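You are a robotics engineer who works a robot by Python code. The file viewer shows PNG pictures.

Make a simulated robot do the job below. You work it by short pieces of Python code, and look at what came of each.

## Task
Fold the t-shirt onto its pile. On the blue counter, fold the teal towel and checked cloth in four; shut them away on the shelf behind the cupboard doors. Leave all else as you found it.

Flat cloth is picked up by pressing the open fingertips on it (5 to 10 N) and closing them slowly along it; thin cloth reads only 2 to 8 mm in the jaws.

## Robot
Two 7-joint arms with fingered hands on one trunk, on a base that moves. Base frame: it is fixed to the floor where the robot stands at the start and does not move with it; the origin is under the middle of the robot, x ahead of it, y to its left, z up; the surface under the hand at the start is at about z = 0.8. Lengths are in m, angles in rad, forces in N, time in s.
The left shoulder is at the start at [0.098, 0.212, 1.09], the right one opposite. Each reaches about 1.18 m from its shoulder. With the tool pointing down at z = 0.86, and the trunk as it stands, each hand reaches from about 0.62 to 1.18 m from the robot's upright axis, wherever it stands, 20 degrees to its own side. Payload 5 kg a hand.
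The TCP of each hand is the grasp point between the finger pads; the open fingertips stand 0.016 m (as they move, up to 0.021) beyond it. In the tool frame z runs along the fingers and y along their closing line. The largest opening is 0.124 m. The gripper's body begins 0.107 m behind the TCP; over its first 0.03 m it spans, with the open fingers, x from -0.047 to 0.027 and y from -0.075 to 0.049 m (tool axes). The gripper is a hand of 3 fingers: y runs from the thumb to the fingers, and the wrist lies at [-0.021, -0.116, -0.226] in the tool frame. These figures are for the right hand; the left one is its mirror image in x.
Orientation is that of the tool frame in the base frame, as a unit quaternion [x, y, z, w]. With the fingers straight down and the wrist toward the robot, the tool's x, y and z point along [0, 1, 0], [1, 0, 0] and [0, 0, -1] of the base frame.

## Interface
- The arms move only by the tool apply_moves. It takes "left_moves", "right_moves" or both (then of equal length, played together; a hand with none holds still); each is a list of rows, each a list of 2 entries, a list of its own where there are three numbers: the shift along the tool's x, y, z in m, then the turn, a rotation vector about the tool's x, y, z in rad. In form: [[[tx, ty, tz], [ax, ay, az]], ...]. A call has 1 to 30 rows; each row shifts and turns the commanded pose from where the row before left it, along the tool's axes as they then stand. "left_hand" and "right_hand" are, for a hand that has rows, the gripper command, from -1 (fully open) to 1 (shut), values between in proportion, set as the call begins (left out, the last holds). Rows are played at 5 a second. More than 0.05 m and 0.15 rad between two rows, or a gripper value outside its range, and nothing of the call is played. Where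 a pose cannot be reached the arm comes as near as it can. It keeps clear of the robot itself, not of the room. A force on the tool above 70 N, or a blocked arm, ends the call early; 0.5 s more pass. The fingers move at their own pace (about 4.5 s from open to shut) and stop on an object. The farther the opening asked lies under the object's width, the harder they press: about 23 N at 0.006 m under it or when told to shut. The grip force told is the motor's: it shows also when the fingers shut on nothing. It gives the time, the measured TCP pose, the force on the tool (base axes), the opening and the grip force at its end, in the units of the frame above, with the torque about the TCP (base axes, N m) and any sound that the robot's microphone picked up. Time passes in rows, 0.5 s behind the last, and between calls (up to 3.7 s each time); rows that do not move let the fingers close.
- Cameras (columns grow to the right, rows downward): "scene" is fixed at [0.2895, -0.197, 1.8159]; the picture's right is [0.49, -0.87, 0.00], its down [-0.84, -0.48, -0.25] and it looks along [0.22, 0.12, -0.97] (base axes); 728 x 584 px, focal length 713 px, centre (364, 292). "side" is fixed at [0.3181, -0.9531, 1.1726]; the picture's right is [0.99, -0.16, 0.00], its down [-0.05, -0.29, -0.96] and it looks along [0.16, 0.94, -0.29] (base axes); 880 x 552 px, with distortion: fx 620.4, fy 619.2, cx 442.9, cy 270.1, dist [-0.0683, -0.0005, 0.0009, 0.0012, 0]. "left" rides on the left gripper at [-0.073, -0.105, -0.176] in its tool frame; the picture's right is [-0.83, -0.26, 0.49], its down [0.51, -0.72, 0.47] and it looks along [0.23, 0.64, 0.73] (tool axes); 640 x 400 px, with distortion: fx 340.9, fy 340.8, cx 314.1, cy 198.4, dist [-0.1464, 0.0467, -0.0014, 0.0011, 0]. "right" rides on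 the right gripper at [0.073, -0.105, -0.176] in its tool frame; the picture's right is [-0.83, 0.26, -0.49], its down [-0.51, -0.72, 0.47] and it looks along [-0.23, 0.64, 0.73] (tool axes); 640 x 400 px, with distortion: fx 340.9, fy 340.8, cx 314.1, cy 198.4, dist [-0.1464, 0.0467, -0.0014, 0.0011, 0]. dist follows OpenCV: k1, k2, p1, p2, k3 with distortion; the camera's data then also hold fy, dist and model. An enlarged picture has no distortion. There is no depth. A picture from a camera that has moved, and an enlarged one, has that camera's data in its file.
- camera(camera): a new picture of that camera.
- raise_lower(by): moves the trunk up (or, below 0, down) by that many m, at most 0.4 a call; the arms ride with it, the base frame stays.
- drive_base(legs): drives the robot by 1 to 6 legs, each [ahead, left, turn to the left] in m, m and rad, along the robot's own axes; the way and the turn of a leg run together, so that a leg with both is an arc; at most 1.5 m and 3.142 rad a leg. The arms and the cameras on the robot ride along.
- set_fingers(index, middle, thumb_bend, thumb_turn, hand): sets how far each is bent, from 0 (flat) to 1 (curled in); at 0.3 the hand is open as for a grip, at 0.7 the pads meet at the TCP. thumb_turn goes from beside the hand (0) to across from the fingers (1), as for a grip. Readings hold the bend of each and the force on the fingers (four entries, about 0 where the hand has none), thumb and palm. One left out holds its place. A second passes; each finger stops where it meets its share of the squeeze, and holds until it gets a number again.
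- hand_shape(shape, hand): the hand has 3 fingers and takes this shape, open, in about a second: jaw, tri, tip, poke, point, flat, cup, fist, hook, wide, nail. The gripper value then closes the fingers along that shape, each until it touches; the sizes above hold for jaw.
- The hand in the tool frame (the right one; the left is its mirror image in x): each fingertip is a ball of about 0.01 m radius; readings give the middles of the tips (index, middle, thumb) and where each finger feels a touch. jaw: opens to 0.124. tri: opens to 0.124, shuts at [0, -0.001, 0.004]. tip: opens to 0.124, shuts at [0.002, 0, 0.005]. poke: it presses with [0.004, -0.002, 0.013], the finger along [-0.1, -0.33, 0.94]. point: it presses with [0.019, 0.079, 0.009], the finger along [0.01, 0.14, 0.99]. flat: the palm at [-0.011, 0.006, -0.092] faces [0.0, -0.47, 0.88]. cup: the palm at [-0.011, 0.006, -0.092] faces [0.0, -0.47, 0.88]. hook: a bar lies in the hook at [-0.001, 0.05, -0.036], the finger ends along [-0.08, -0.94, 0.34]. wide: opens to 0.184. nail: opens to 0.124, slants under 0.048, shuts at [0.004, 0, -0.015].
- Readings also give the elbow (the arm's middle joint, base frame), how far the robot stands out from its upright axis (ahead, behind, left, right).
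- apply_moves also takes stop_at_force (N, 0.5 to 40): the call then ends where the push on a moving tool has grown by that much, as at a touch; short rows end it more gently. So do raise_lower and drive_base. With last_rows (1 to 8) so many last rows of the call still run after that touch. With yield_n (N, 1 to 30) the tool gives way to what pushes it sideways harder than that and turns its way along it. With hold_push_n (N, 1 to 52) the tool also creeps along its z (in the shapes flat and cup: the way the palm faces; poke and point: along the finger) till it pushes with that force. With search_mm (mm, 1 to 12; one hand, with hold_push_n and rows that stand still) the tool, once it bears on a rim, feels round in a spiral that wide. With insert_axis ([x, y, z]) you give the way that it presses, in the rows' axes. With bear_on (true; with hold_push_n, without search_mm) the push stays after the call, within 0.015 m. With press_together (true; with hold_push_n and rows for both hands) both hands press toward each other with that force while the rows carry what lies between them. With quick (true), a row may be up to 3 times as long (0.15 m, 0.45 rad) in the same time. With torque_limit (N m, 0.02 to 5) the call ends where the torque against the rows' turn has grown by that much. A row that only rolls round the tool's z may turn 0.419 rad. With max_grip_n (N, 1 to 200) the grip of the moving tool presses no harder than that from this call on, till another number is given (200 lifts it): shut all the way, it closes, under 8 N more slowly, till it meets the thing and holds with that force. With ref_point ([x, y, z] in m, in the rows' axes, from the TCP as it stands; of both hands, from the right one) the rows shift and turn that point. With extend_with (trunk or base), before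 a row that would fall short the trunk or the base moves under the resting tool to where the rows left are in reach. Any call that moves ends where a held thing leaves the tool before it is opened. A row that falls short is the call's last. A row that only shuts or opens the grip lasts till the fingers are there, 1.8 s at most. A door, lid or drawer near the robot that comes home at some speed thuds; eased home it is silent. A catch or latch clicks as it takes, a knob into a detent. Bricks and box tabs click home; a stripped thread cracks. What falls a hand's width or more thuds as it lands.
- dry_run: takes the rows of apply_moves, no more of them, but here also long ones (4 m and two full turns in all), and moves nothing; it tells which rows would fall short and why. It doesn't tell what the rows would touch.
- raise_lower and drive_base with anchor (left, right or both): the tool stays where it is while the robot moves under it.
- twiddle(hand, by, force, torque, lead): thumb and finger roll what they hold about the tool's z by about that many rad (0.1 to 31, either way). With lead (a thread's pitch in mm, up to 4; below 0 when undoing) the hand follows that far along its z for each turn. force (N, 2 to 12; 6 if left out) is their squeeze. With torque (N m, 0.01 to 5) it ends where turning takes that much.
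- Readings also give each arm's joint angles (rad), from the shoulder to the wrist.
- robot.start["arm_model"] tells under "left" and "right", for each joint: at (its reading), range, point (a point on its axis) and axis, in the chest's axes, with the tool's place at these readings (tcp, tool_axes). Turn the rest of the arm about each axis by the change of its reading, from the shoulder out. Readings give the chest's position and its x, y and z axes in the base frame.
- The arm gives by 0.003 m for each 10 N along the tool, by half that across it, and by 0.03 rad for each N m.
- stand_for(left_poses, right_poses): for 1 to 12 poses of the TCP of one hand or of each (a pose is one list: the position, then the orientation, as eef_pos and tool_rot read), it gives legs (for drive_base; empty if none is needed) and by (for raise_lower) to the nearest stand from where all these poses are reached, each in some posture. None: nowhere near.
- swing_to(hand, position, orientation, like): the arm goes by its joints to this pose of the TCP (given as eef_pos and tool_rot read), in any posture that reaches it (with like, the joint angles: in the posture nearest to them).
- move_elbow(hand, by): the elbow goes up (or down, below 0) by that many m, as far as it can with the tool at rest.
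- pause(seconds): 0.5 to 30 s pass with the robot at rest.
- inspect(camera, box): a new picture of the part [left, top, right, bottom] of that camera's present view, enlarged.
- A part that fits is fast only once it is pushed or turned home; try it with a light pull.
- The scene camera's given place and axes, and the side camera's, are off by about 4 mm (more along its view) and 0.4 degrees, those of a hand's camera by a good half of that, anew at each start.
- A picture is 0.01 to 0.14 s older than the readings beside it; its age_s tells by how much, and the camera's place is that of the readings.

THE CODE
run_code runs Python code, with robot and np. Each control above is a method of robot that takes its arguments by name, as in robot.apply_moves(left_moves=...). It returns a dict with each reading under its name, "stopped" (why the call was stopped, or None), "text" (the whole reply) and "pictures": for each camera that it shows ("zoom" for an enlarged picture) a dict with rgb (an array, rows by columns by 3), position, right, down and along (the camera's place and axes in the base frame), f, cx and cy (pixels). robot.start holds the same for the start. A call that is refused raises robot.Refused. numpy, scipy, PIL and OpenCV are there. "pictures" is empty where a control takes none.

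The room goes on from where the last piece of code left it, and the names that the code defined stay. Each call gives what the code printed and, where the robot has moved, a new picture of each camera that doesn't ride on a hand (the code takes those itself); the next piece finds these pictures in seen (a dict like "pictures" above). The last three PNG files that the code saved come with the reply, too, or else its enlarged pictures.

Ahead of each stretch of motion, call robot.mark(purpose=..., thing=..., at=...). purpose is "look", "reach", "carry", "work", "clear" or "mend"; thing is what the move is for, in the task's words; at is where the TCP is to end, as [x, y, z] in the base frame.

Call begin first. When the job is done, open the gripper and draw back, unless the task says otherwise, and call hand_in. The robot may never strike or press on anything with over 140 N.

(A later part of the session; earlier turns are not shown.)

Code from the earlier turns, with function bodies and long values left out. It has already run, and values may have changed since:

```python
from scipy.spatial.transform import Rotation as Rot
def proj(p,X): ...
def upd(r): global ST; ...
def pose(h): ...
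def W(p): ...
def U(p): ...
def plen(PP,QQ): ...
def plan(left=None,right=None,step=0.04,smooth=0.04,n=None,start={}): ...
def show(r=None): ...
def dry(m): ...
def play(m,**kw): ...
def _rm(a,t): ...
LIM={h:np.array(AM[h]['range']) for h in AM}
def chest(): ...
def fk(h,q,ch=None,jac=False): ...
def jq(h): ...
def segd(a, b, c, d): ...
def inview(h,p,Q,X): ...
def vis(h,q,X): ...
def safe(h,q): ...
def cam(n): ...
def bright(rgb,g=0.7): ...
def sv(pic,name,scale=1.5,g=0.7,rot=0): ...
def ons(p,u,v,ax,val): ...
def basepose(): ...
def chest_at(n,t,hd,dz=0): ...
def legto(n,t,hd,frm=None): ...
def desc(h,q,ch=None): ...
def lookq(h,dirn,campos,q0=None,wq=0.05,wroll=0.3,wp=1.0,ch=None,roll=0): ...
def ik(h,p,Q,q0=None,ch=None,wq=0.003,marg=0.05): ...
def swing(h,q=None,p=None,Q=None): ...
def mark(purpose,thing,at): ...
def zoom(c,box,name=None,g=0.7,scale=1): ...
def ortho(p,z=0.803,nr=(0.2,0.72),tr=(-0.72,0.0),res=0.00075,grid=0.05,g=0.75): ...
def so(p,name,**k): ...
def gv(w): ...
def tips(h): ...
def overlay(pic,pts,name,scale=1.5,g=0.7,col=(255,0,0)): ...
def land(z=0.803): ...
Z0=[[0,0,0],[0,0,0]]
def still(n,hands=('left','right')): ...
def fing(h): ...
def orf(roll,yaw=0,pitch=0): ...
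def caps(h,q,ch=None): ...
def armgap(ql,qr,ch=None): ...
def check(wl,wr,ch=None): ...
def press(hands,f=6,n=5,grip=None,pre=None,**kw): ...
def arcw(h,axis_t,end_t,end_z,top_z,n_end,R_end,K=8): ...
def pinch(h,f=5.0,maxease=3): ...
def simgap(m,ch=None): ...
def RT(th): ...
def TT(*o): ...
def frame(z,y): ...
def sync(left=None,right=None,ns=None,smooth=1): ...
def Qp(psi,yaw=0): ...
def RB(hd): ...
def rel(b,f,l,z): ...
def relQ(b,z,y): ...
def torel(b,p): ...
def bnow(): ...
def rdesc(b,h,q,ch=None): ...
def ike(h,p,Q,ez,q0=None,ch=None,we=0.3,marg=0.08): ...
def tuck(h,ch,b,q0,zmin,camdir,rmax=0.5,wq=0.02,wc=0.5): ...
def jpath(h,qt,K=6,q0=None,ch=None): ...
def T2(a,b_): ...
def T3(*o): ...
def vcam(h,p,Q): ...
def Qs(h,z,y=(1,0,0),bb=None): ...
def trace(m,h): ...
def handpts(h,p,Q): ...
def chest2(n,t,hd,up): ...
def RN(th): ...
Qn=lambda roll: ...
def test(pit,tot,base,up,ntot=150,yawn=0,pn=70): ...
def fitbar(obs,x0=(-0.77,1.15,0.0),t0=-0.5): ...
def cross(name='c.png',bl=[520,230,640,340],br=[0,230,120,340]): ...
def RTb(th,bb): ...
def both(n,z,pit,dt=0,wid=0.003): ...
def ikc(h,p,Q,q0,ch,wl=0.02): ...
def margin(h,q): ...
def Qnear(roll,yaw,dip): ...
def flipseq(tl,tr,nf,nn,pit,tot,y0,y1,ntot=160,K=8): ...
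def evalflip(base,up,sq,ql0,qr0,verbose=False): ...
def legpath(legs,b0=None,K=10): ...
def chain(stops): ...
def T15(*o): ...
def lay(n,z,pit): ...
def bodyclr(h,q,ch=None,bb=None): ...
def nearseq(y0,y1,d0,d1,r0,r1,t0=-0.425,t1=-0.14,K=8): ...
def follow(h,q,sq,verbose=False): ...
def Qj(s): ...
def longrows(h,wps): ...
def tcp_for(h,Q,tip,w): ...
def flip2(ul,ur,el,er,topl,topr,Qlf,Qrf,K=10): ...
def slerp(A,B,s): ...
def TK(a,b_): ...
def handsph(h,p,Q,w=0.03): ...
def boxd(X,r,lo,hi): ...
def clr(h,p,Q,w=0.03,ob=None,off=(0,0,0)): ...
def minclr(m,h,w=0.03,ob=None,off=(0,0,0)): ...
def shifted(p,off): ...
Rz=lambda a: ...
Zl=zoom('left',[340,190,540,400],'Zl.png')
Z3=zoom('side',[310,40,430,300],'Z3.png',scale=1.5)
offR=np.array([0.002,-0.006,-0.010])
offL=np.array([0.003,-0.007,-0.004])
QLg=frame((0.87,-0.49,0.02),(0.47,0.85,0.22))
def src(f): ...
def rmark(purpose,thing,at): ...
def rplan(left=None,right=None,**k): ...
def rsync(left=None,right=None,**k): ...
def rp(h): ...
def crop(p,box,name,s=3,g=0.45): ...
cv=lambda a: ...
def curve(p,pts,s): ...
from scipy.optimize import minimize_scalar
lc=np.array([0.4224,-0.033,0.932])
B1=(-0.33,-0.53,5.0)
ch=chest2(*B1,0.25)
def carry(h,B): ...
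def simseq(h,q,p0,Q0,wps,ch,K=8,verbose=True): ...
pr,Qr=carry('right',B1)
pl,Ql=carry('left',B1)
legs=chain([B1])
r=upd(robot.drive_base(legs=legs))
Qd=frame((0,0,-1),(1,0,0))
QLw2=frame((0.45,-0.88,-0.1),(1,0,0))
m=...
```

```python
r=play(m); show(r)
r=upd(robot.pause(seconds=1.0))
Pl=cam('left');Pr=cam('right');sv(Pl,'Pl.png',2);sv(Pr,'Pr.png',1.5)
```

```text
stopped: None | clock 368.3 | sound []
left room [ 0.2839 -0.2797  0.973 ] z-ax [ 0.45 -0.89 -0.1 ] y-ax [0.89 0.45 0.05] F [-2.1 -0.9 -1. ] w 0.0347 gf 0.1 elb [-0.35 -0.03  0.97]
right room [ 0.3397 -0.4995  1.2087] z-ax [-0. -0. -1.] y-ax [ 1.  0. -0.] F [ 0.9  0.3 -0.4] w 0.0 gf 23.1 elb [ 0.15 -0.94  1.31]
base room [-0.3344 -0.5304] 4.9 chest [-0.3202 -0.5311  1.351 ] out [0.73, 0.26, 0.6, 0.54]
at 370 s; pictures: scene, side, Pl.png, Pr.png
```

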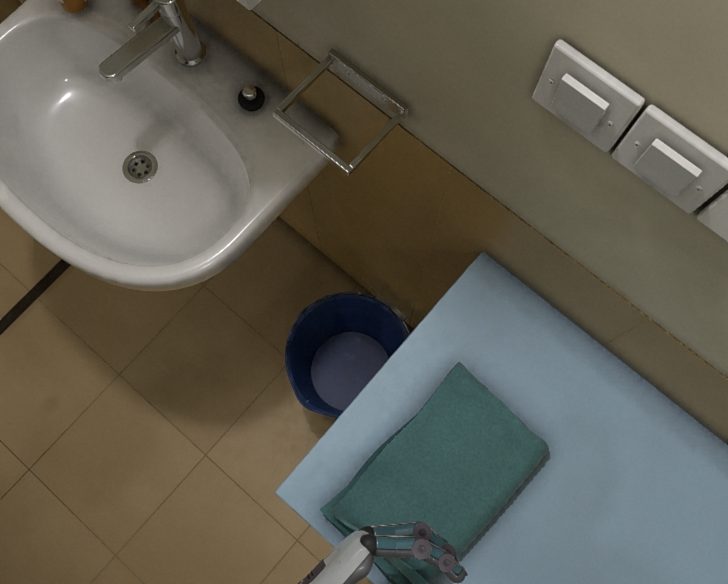

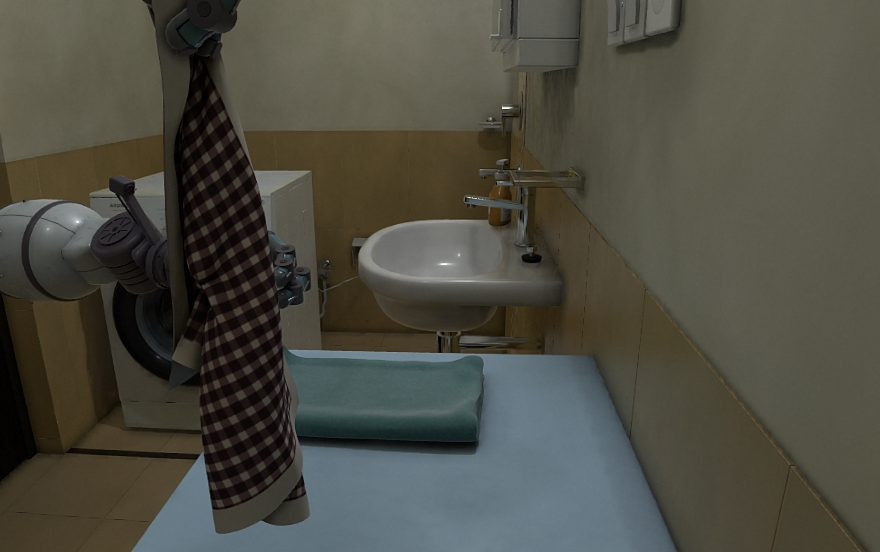

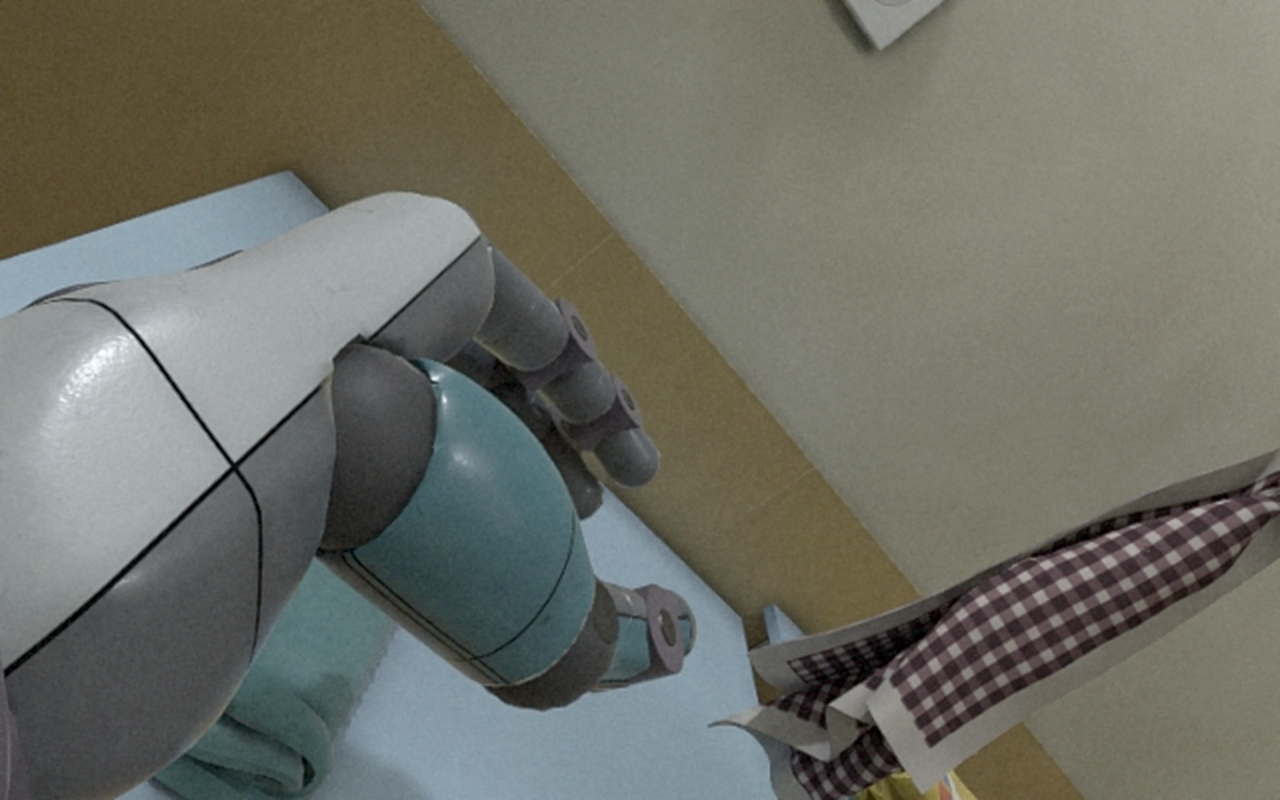

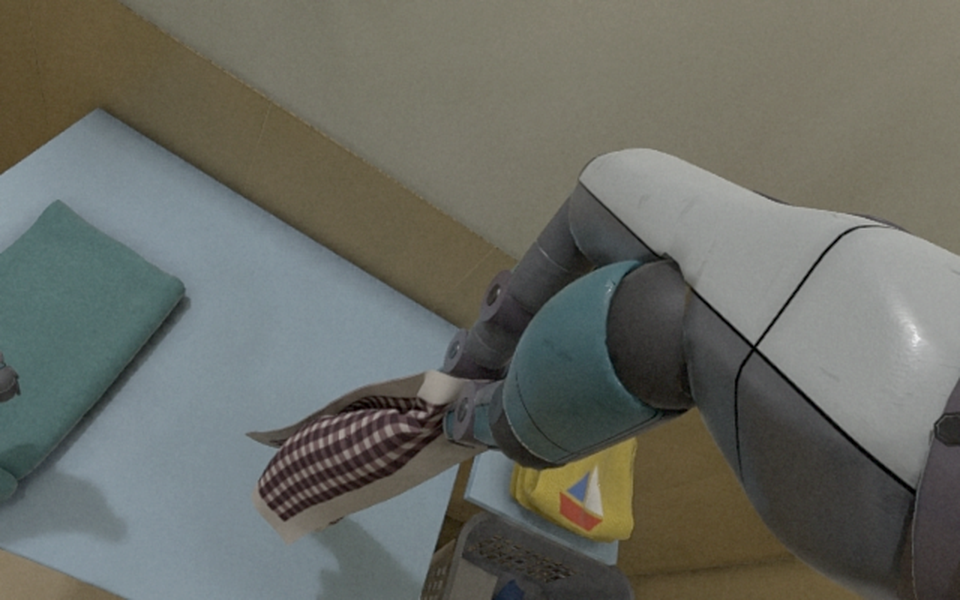

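```python
Zl=zoom('left',[345,280,495,400],'Zl.png',scale=2)
Zr=zoom('right',[150,230,310,375],'Zr.png',scale=2)
Zd=zoom('side',[150,290,370,545],'Zd.png',scale=1.5)
```

```text
at 370 s; pictures: Zl.png, Zr.png, Zd.png
```

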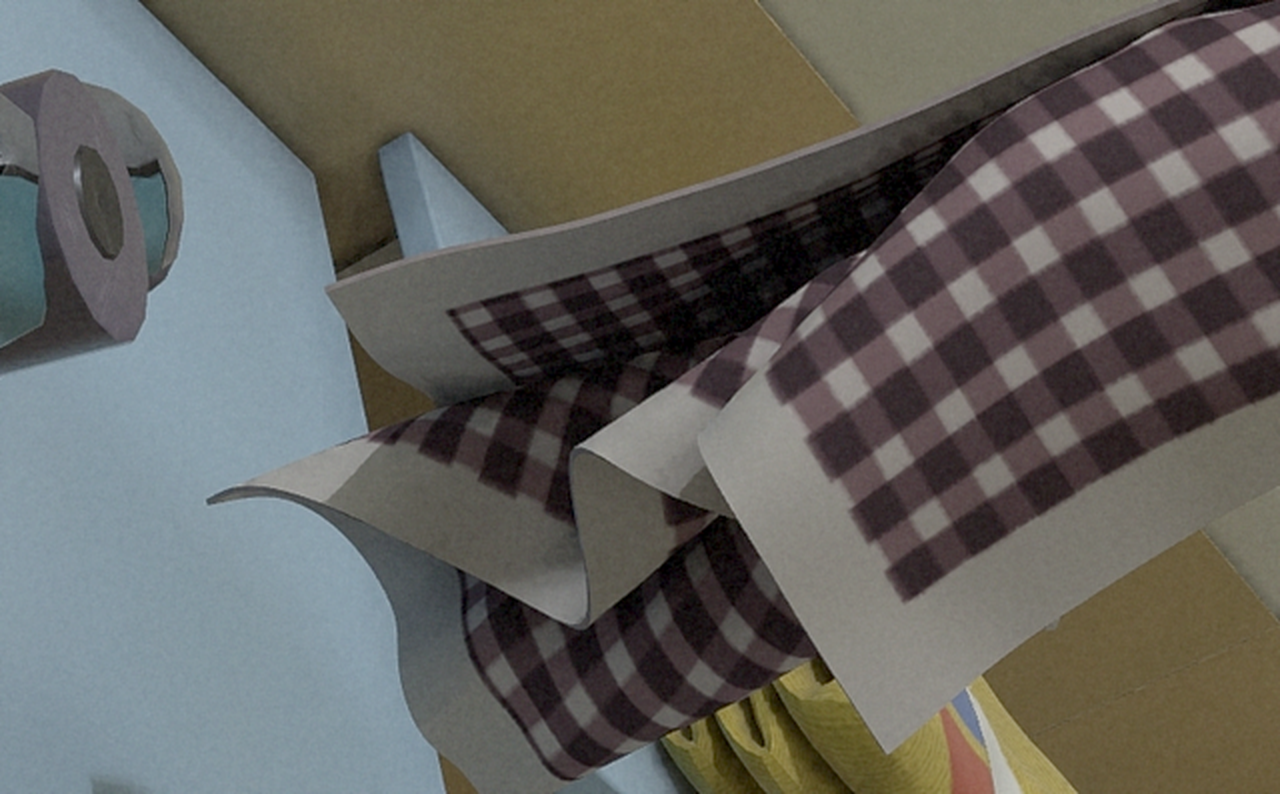

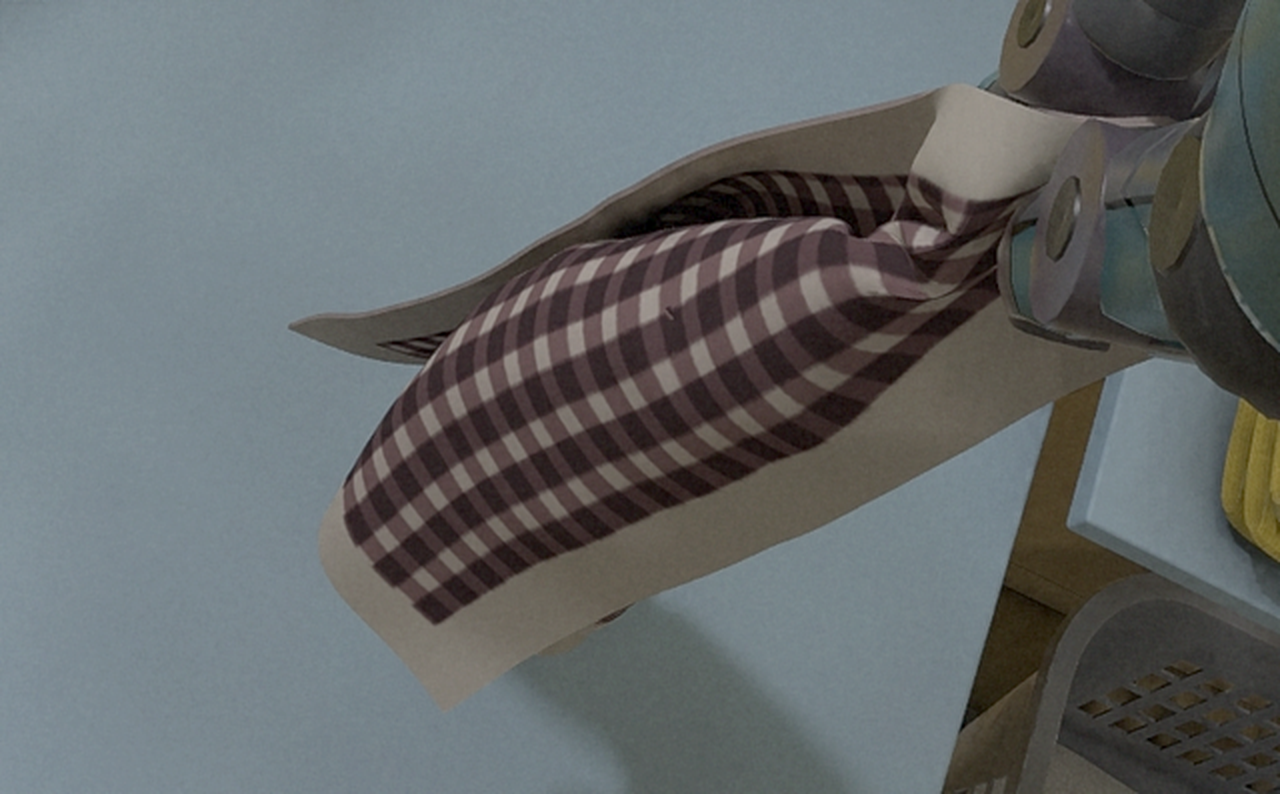

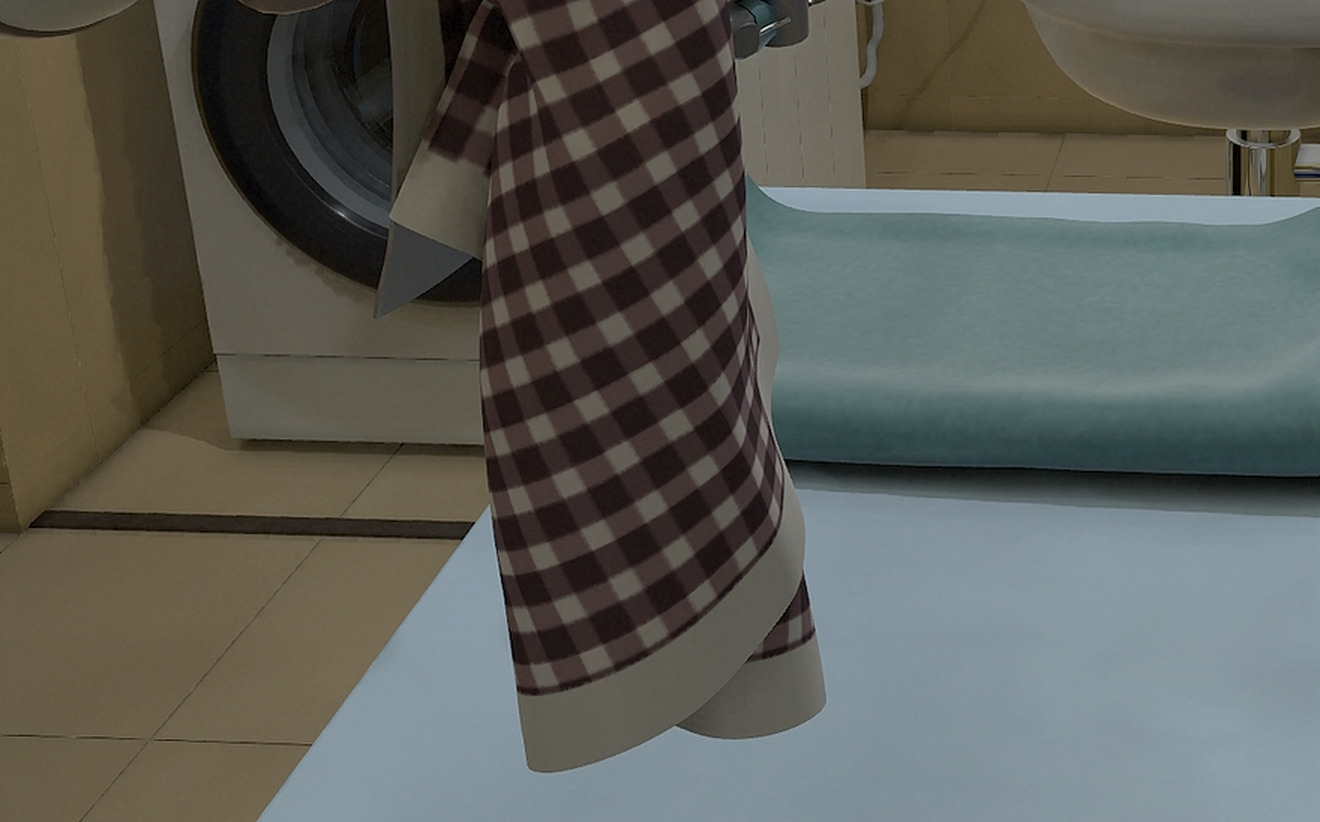

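```python
Zrs=shifted(Zr,offR-offL)
for nm,a,b_ in(('long',(328,291),(289,327)),('longin',(447,311),(377,343)),('short',(888,753),(445,712)),('shortin',(905,602),(440,624))):
    print(nm,TT((Zl,a[0]/2,a[1]/2),(Zrs,b_[0]/2,b_[1]/2)))
print('short w side',TT((Zl,888/2,753/2),(shifted(Zd,-offL),375/1.5,320/1.5)),TT((Zrs,445/2,712/2),(shifted(Zd,-offL),375/1.5,320/1.5)))
print(U(Zl['position']),U(Zr['position']))
# hem edge by epipolar match
HR=np.array([(289,327),(320,314),(370,311),(450,288),(530,248),(600,205),(700,150),(800,122),(900,97),(950,84)])/2
for u,v in [(328,291),(400,262),(500,237),(600,212),(700,183),(800,150),(900,118),(1000,75)]:
    def f(t):
        X=ons(Zl,u/2,v/2,1,t);uv=proj(Zrs,W(X))[0][0];return abs(uv[1]-np.interp(uv[0],HR[:,0],HR[:,1]))+max(HR[0,0]-uv[0],0)
    s=minimize_scalar(f,bounds=(-0.5,-0.38),method='bounded');print(ons(Zl,u/2,v/2,1,s.x),round(s.fun,2))
for t in(-0.43,-0.45,-0.47): print(ons(Zl,440/2,405/2,1,t),ons(Zl,208/2,501/2,1,t),ons(Zl,600/2,365/2,1,t))
```

```text
long (array([ 0.3587, -0.4192,  0.9362]), [0.0004, 0.0004])
longin (array([ 0.3603, -0.4383,  0.9482]), [0.0005, 0.0005])
short (array([ 0.2935, -0.4861,  0.9761]), [0.0001, 0.0001])
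shortin (array([ 0.3049, -0.4753,  0.9905]), [0.0, 0.0])
short w side (array([ 0.296 , -0.4922,  0.9746]), [0.001, 0.001]) (array([ 0.2932, -0.4873,  0.9719]), [0.0009, 0.0009])
[ 0.1124 -0.1786  1.0601] [ 0.2344 -0.4254  1.3851]
[ 0.3725 -0.4333  0.929 ] 0.17
[ 0.3641 -0.4278  0.9468] 0.0
[ 0.3682 -0.4386  0.9617] 0.0
[ 0.3558 -0.4324  0.9822] 0.76
[ 0.3504 -0.4321  0.9995] 1.0
[ 0.3468 -0.4327  1.016 ] 0.0
[ 0.3469 -0.4375  1.0312] 0.0
[ 0.332  -0.4234  1.048 ] 1.51
[ 0.3361 -0.43    0.9462] [ 0.3424 -0.43    0.8997] [ 0.3279 -0.43    0.9739]
[ 0.3538 -0.45    0.9371] [ 0.3607 -0.45    0.8869] [ 0.3451 -0.45    0.9671]
[ 0.3716 -0.47    0.928 ] [ 0.379  -0.47    0.8741] [ 0.3622 -0.47    0.9602]
at 370 s; pictures: none, as the robot has not moved
```

```python
QLg=frame((0.05,-0.98,-0.17),(1,0,0.05))
rmark('reach','checked cloth',(0.366,-0.436,0.954))
m=rplan(left=[((0.345,-0.335,0.966),slerp_(QLw2,QLg,0.75) if False else QLw2*Rot.from_rotvec((QLw2.inv()*QLg).as_rotvec()*0.75)),((0.366,-0.385,0.960),QLg)],step=0.025,smooth=0.02)
print(simgap(m)[0])
r=play(m,left_hand=gv(0.028)); show(r)
Za=zoom('left',[280,210,460,380],'Za.png',scale=2)
Zr2=zoom('right',[80,200,260,375],'Zr2.png',scale=2)
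print(U(tips('left')))
```

```text
(np.float64(0.216), 'fing', 'fing')
stopped: None | clock 372.5 | sound []
left room [ 0.3661 -0.3846  0.9606] z-ax [ 0.05 -0.98 -0.17] y-ax [1.   0.04 0.06] F [-1.7 -0.2 -0.9] w 0.0252 gf 0.0 elb [-0.19 -0.08  0.95]
right room [ 0.3401 -0.4993  1.2095] z-ax [ 0. -0. -1.] y-ax [1. 0. 0.] F [0.7 0.7 0.4] w 0.0 gf 23.3 elb [ 0.15 -0.94  1.31]
base room [-0.3344 -0.5304] 4.9 chest [-0.3203 -0.5309  1.3518] out [0.78, 0.26, 0.52, 0.54]
[[ 0.3904 -0.3896  0.9694]
 [ 0.3905 -0.3857  0.9448]
 [ 0.3427 -0.3887  0.9585]]
at 372 s; pictures: scene, side, Za.png, Zr2.png
```

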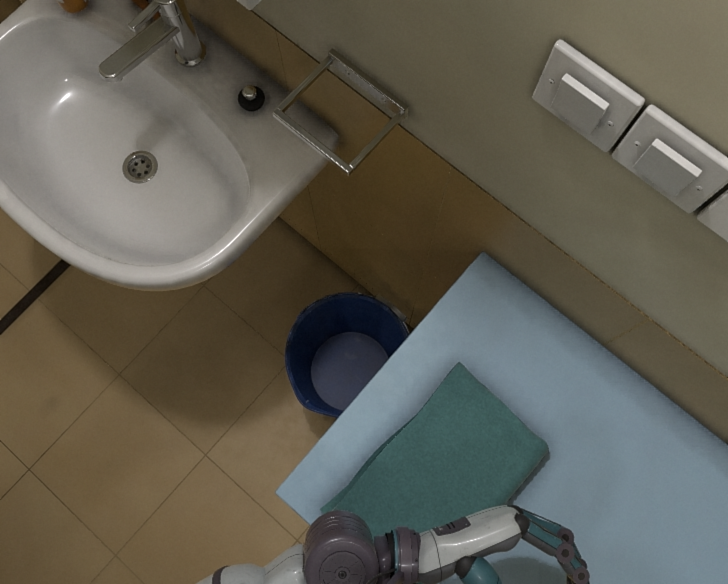

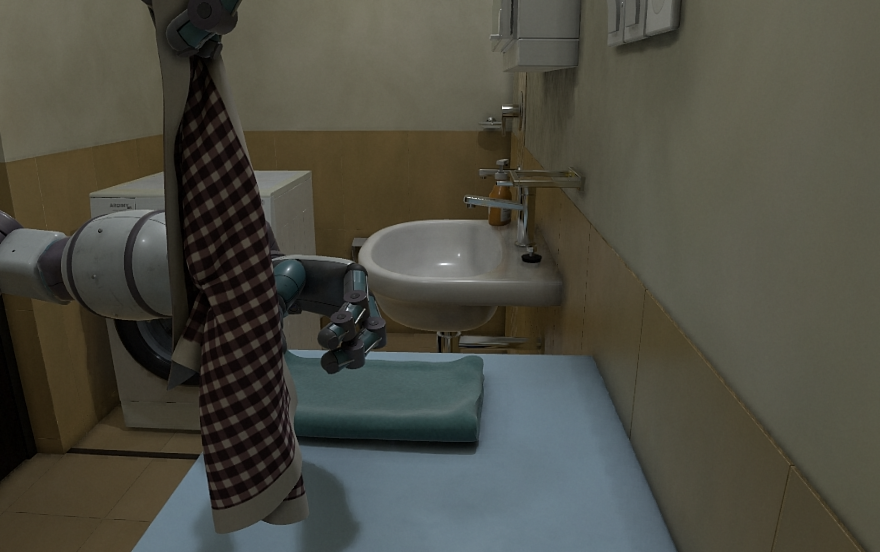

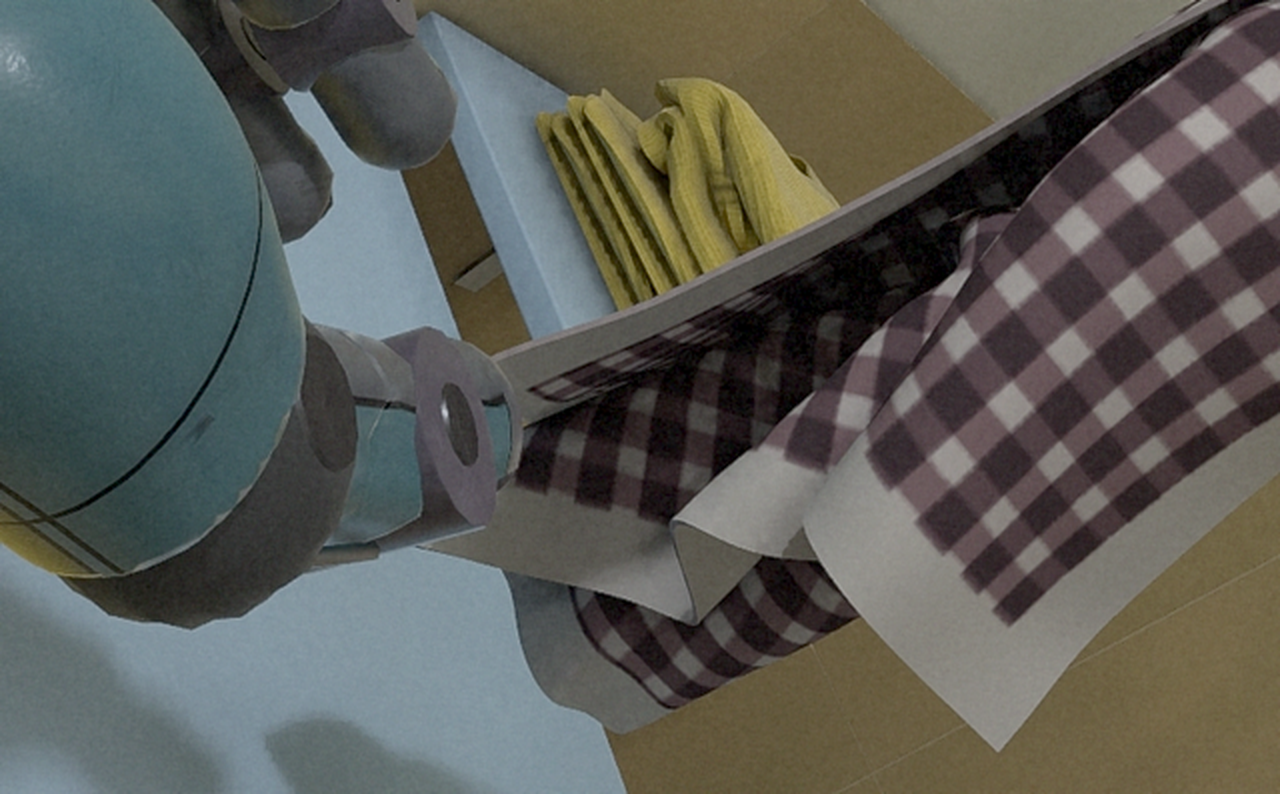

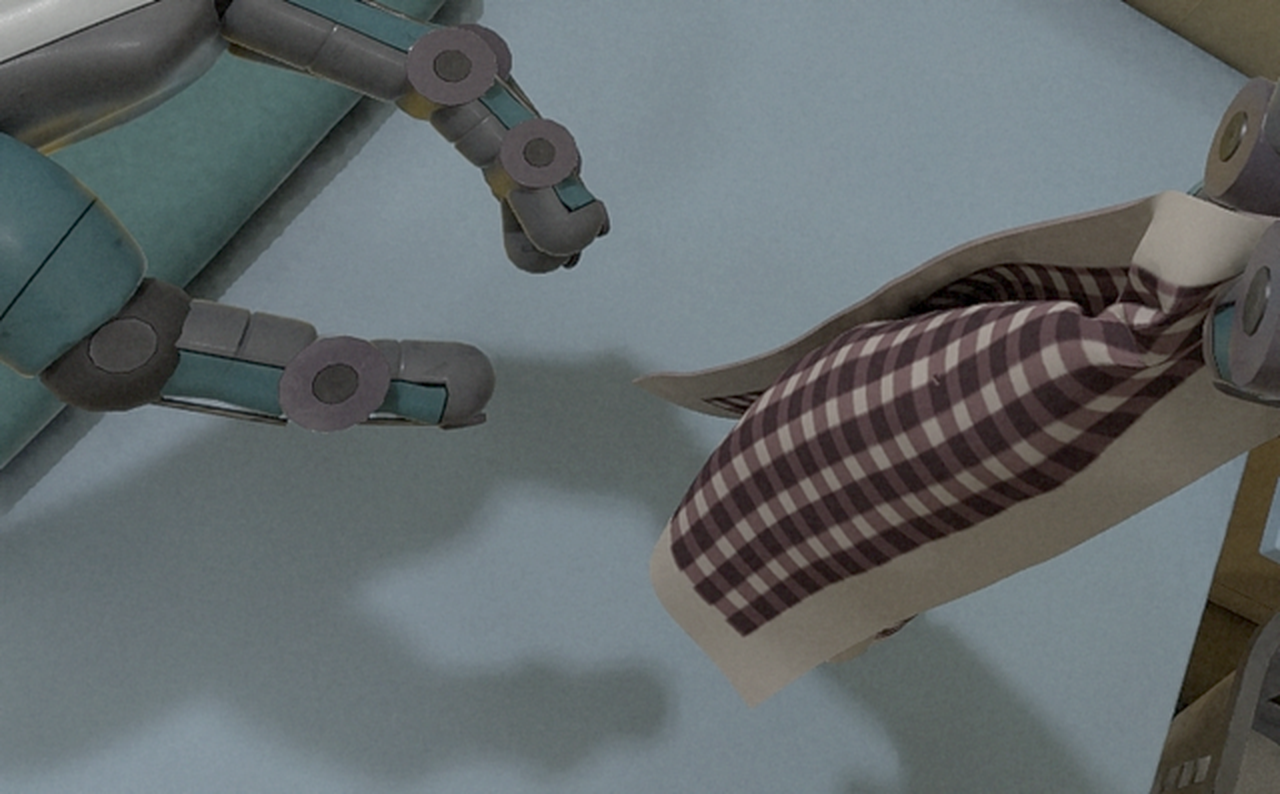

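```python
for nm,a,b_ in(('longin',(447,311),(528,390)),('short',(888,753),(1000,751)),('shortin',(905,602),(1010,626)),('zig1',(578,447),(675,520)),('zig2',(582,627),(695,624)),('dk1',(515,497),(612,511)),('dk2',(452,465),(547,495)),('lobein',(722,407),(825,470))):
    print(nm,TT((Zl,a[0]/2,a[1]/2),(Za,b_[0]/2,b_[1]/2)))
Zr2s=shifted(Zr2,offR-offL)
print(proj(Zr2s,tips('left'))[0]*2)
print('hem edge', [ons(Za,u/2,v/2,1,-0.425).round(4) for u,v in[(495,356),(600,320),(700,278)]])
print(TT((Za,528/2,390/2),(Zr2s,702/2,400/2)))
```

```text
longin (array([ 0.3716, -0.4509,  0.9431]), [0.0002, 0.0002])
short (array([ 0.2974, -0.4928,  0.9749]), [0.0005, 0.0005])
shortin (array([ 0.309 , -0.4817,  0.9895]), [0.0004, 0.0004])
zig1 (array([ 0.3415, -0.4598,  0.9553]), [0.0001, 0.0001])
zig2 (array([ 0.3379, -0.495 ,  0.9335]), [0.0013, 0.0013])
dk1 (array([ 0.3608, -0.4875,  0.9309]), [0.0008, 0.0008])
dk2 (array([ 0.3671, -0.4799,  0.9233]), [0.0005, 0.0005])
lobein (array([ 0.3359, -0.4609,  0.9813]), [0.0009, 0.0009])
[[607.2856 212.2715]
 [583.3314 235.4524]
 [495.3494 372.659 ]]
hem edge [array([ 0.3655, -0.425 ,  0.9533]), array([ 0.3598, -0.425 ,  0.9729]), array([ 0.3558, -0.425 ,  0.9907])]
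(array([ 0.3631, -0.4386,  0.9496]), [0.0014, 0.0014])
at 372 s; pictures: none, as the robot has not moved
```

```python
from scipy.optimize import least_squares
obs=np.array([(567,220),(538,240),(456,381)])/2
def fo(d): return np.r_[(proj(shifted(Zr2,d),tips('left'))[0]-obs).ravel(),100*(d[2]-(offR-offL)[2])]
dRL=least_squares(fo,offR-offL).x;print(dRL,fo(dRL).round(1))
Zrs=shifted(Zr,dRL);Zr2s=shifted(Zr2,dRL)
print('long',TT((Zl,328/2,291/2),(Zrs,289/2,327/2)))
print('longin',TT((Zl,447/2,311/2),(Zrs,377/2,343/2),(Za,528/2,390/2)))
print('short',TT((Zl,888/2,753/2),(Zrs,445/2,712/2),(Za,1000/2,751/2)))
print('hem edge', [ons(Za,u/2,v/2,1,-0.437).round(4) for u,v in[(495,356),(600,320),(700,278)]])
print('hem edge', [ons(Zl,u/2,v/2,1,-0.437).round(4) for u,v in[(400,262),(500,237),(600,212)]])
```

```text
[ 0.0028 -0.0079  0.0029] [-0.6 -0.3  2.9  1.1 -2.  -0.8  0.9]
long (array([ 0.3665, -0.4276,  0.932 ]), [0.0001, 0.0001])
longin (array([ 0.3686, -0.4473,  0.9448]), [0.0005, 0.0005, 0.0009])
short (array([ 0.2987, -0.4965,  0.9738]), [0.0009, 0.0003, 0.0008])
hem edge [array([ 0.3727, -0.437 ,  0.947 ]), array([ 0.3666, -0.437 ,  0.9678]), array([ 0.3623, -0.437 ,  0.9866])]
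hem edge [array([ 0.3734, -0.437 ,  0.9426]), array([ 0.3666, -0.437 ,  0.9623]), array([ 0.3603, -0.437 ,  0.9807])]
at 372 s; pictures: none, as the robot has not moved
```

```python
rmark('reach','checked cloth',(0.377,-0.448,0.951))
m=rplan(left=[((0.374,-0.415,0.955),QLg),((0.377,-0.448,0.951),QLg)],n=6,smooth=0.01)
r=play(m); show(r)
Za=zoom('left',[280,210,460,380],'Za.png',scale=2)
Zr2=zoom('right',[110,220,260,360],'Zr2.png',scale=2)
print(U(tips('left')))
```

```text
stopped: None | clock 374.7 | sound []
left room [ 0.3772 -0.4485  0.952 ] z-ax [ 0.05 -0.99 -0.16] y-ax [1.   0.04 0.05] F [-1.9 -0.3 -1.1] w 0.0252 gf 0.1 elb [-0.18 -0.11  0.94]
right room [ 0.3401 -0.4994  1.2095] z-ax [ 0. -0. -1.] y-ax [1. 0. 0.] F [0.9 0.8 0.4] w 0.0 gf 23.3 elb [ 0.15 -0.94  1.31]
base room [-0.3344 -0.5304] 4.9 chest [-0.3202 -0.531   1.3518] out [0.78, 0.26, 0.49, 0.54]
[[ 0.4016 -0.4535  0.9606]
 [ 0.4015 -0.4498  0.9361]
 [ 0.3538 -0.4527  0.9501]]
at 375 s; pictures: scene, side, Za.png, Zr2.png
```

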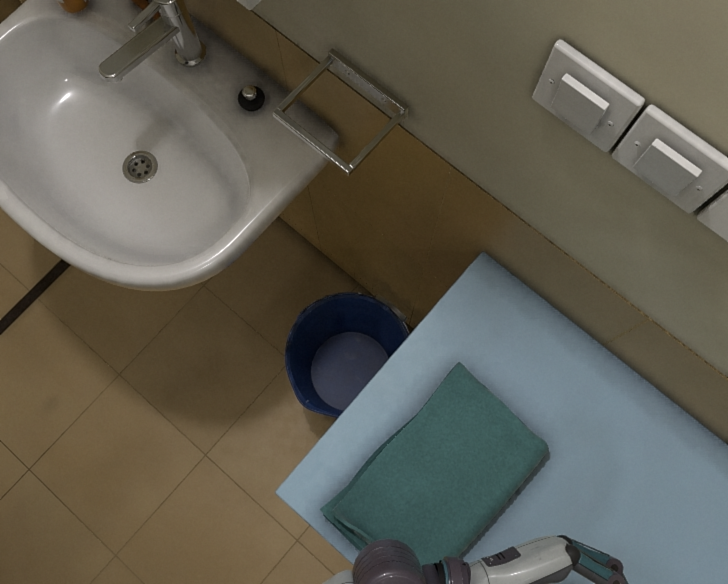

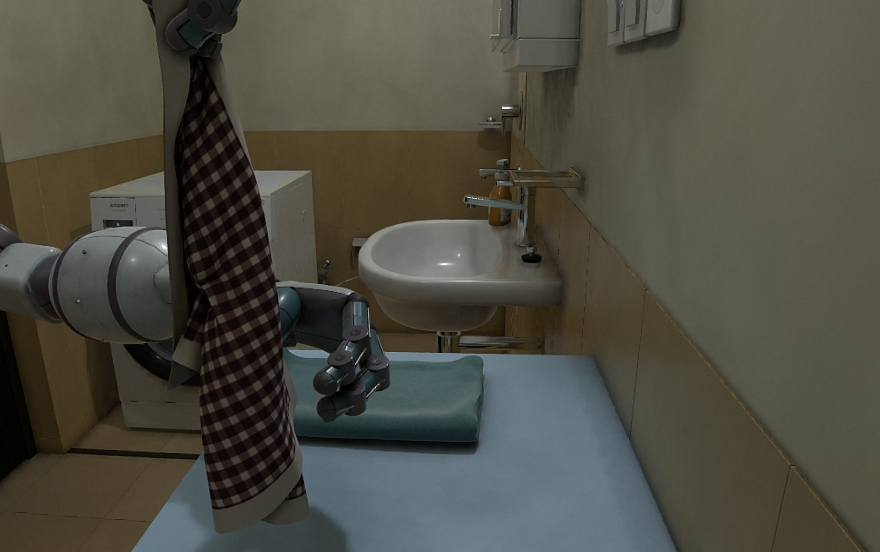

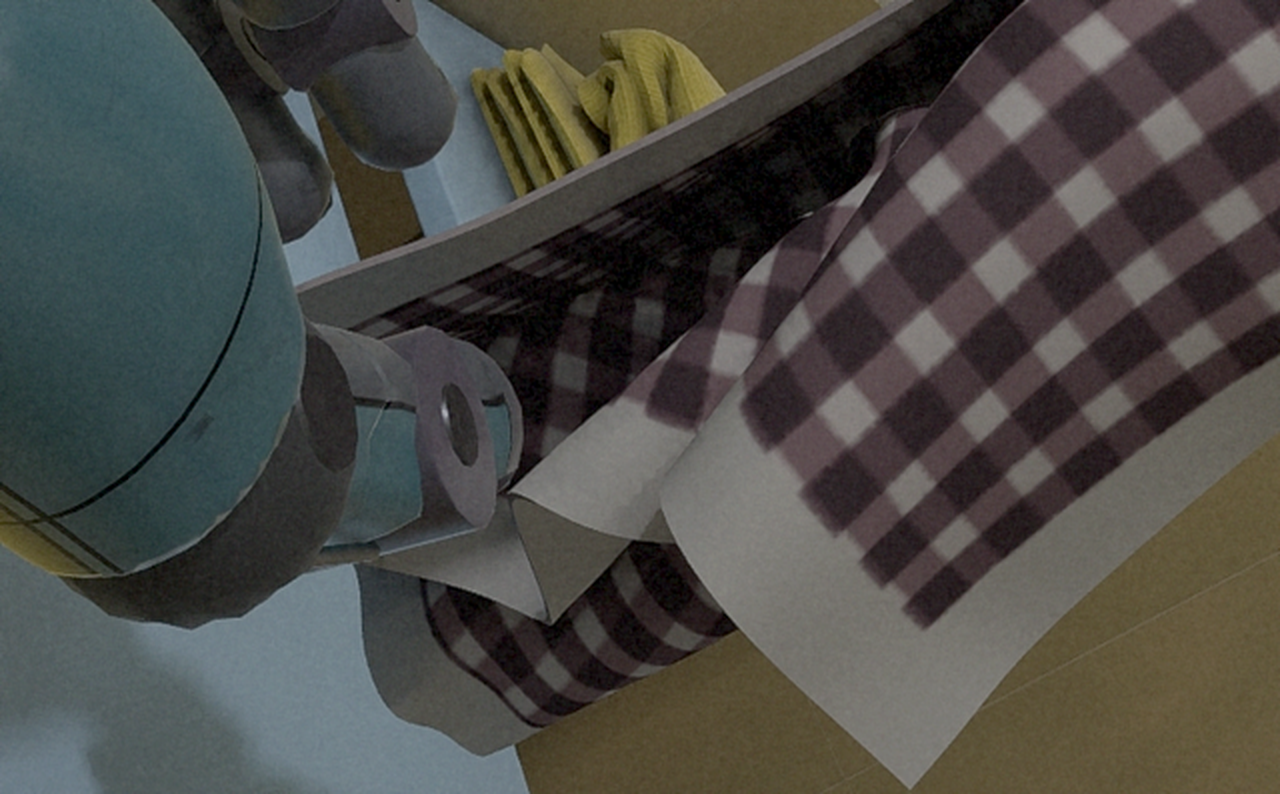

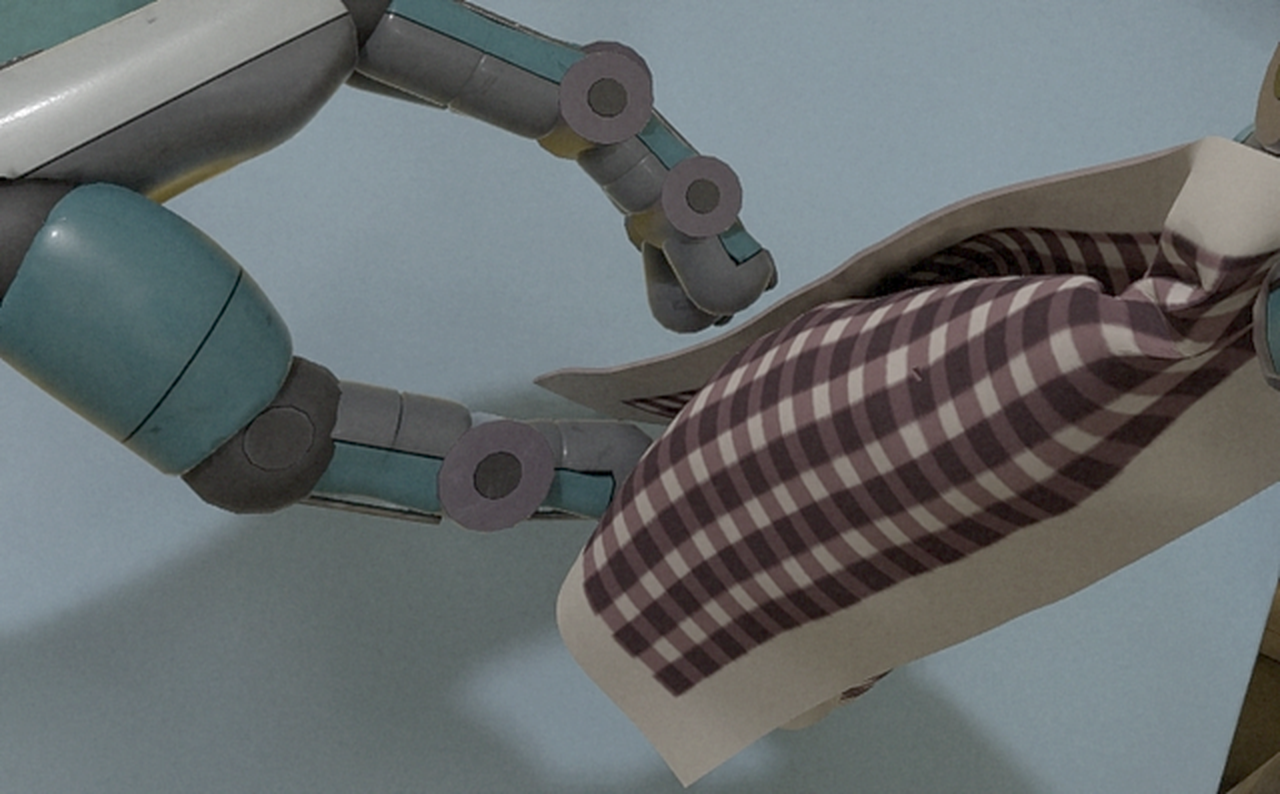

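```python
m={'left_moves':[[[0,0,0.001],[0,0,0]]]*3+[Z0]*3}
r=play(m,left_hand=1); show(r); fing('left')
Za=zoom('left',[260,190,460,380],'Za.png',scale=2)
Zr2=zoom('right',[110,220,260,360],'Zr2.png',scale=2)
```

```text
stopped: None | clock 377.0 | sound []
left room [ 0.3773 -0.4512  0.9507] z-ax [ 0.05 -0.99 -0.16] y-ax [1.   0.04 0.06] F [-2.  -0.2 -0.8] w 0.0 gf 23.3 elb [-0.18 -0.12  0.94]
right room [ 0.3401 -0.4994  1.2095] z-ax [ 0. -0. -1.] y-ax [1. 0. 0.] F [0.8 0.7 0.2] w 0.0 gf 23.0 elb [ 0.15 -0.94  1.31]
base room [-0.3344 -0.5304] 4.9 chest [-0.3203 -0.531   1.3518] out [0.77, 0.26, 0.49, 0.54]
left tips [[-0.0078, 0.0056, 0.0065], [0.0157, 0.0014, 0.0055], [0.0003, -0.0093, 0.004]] ff [0.1, 0.1, 0.1, 0.0, 0.0, 0.0] bend [0.7, 0.71, 0.7, 1.0]
at 378 s; pictures: scene, side, Za.png, Zr2.png
```

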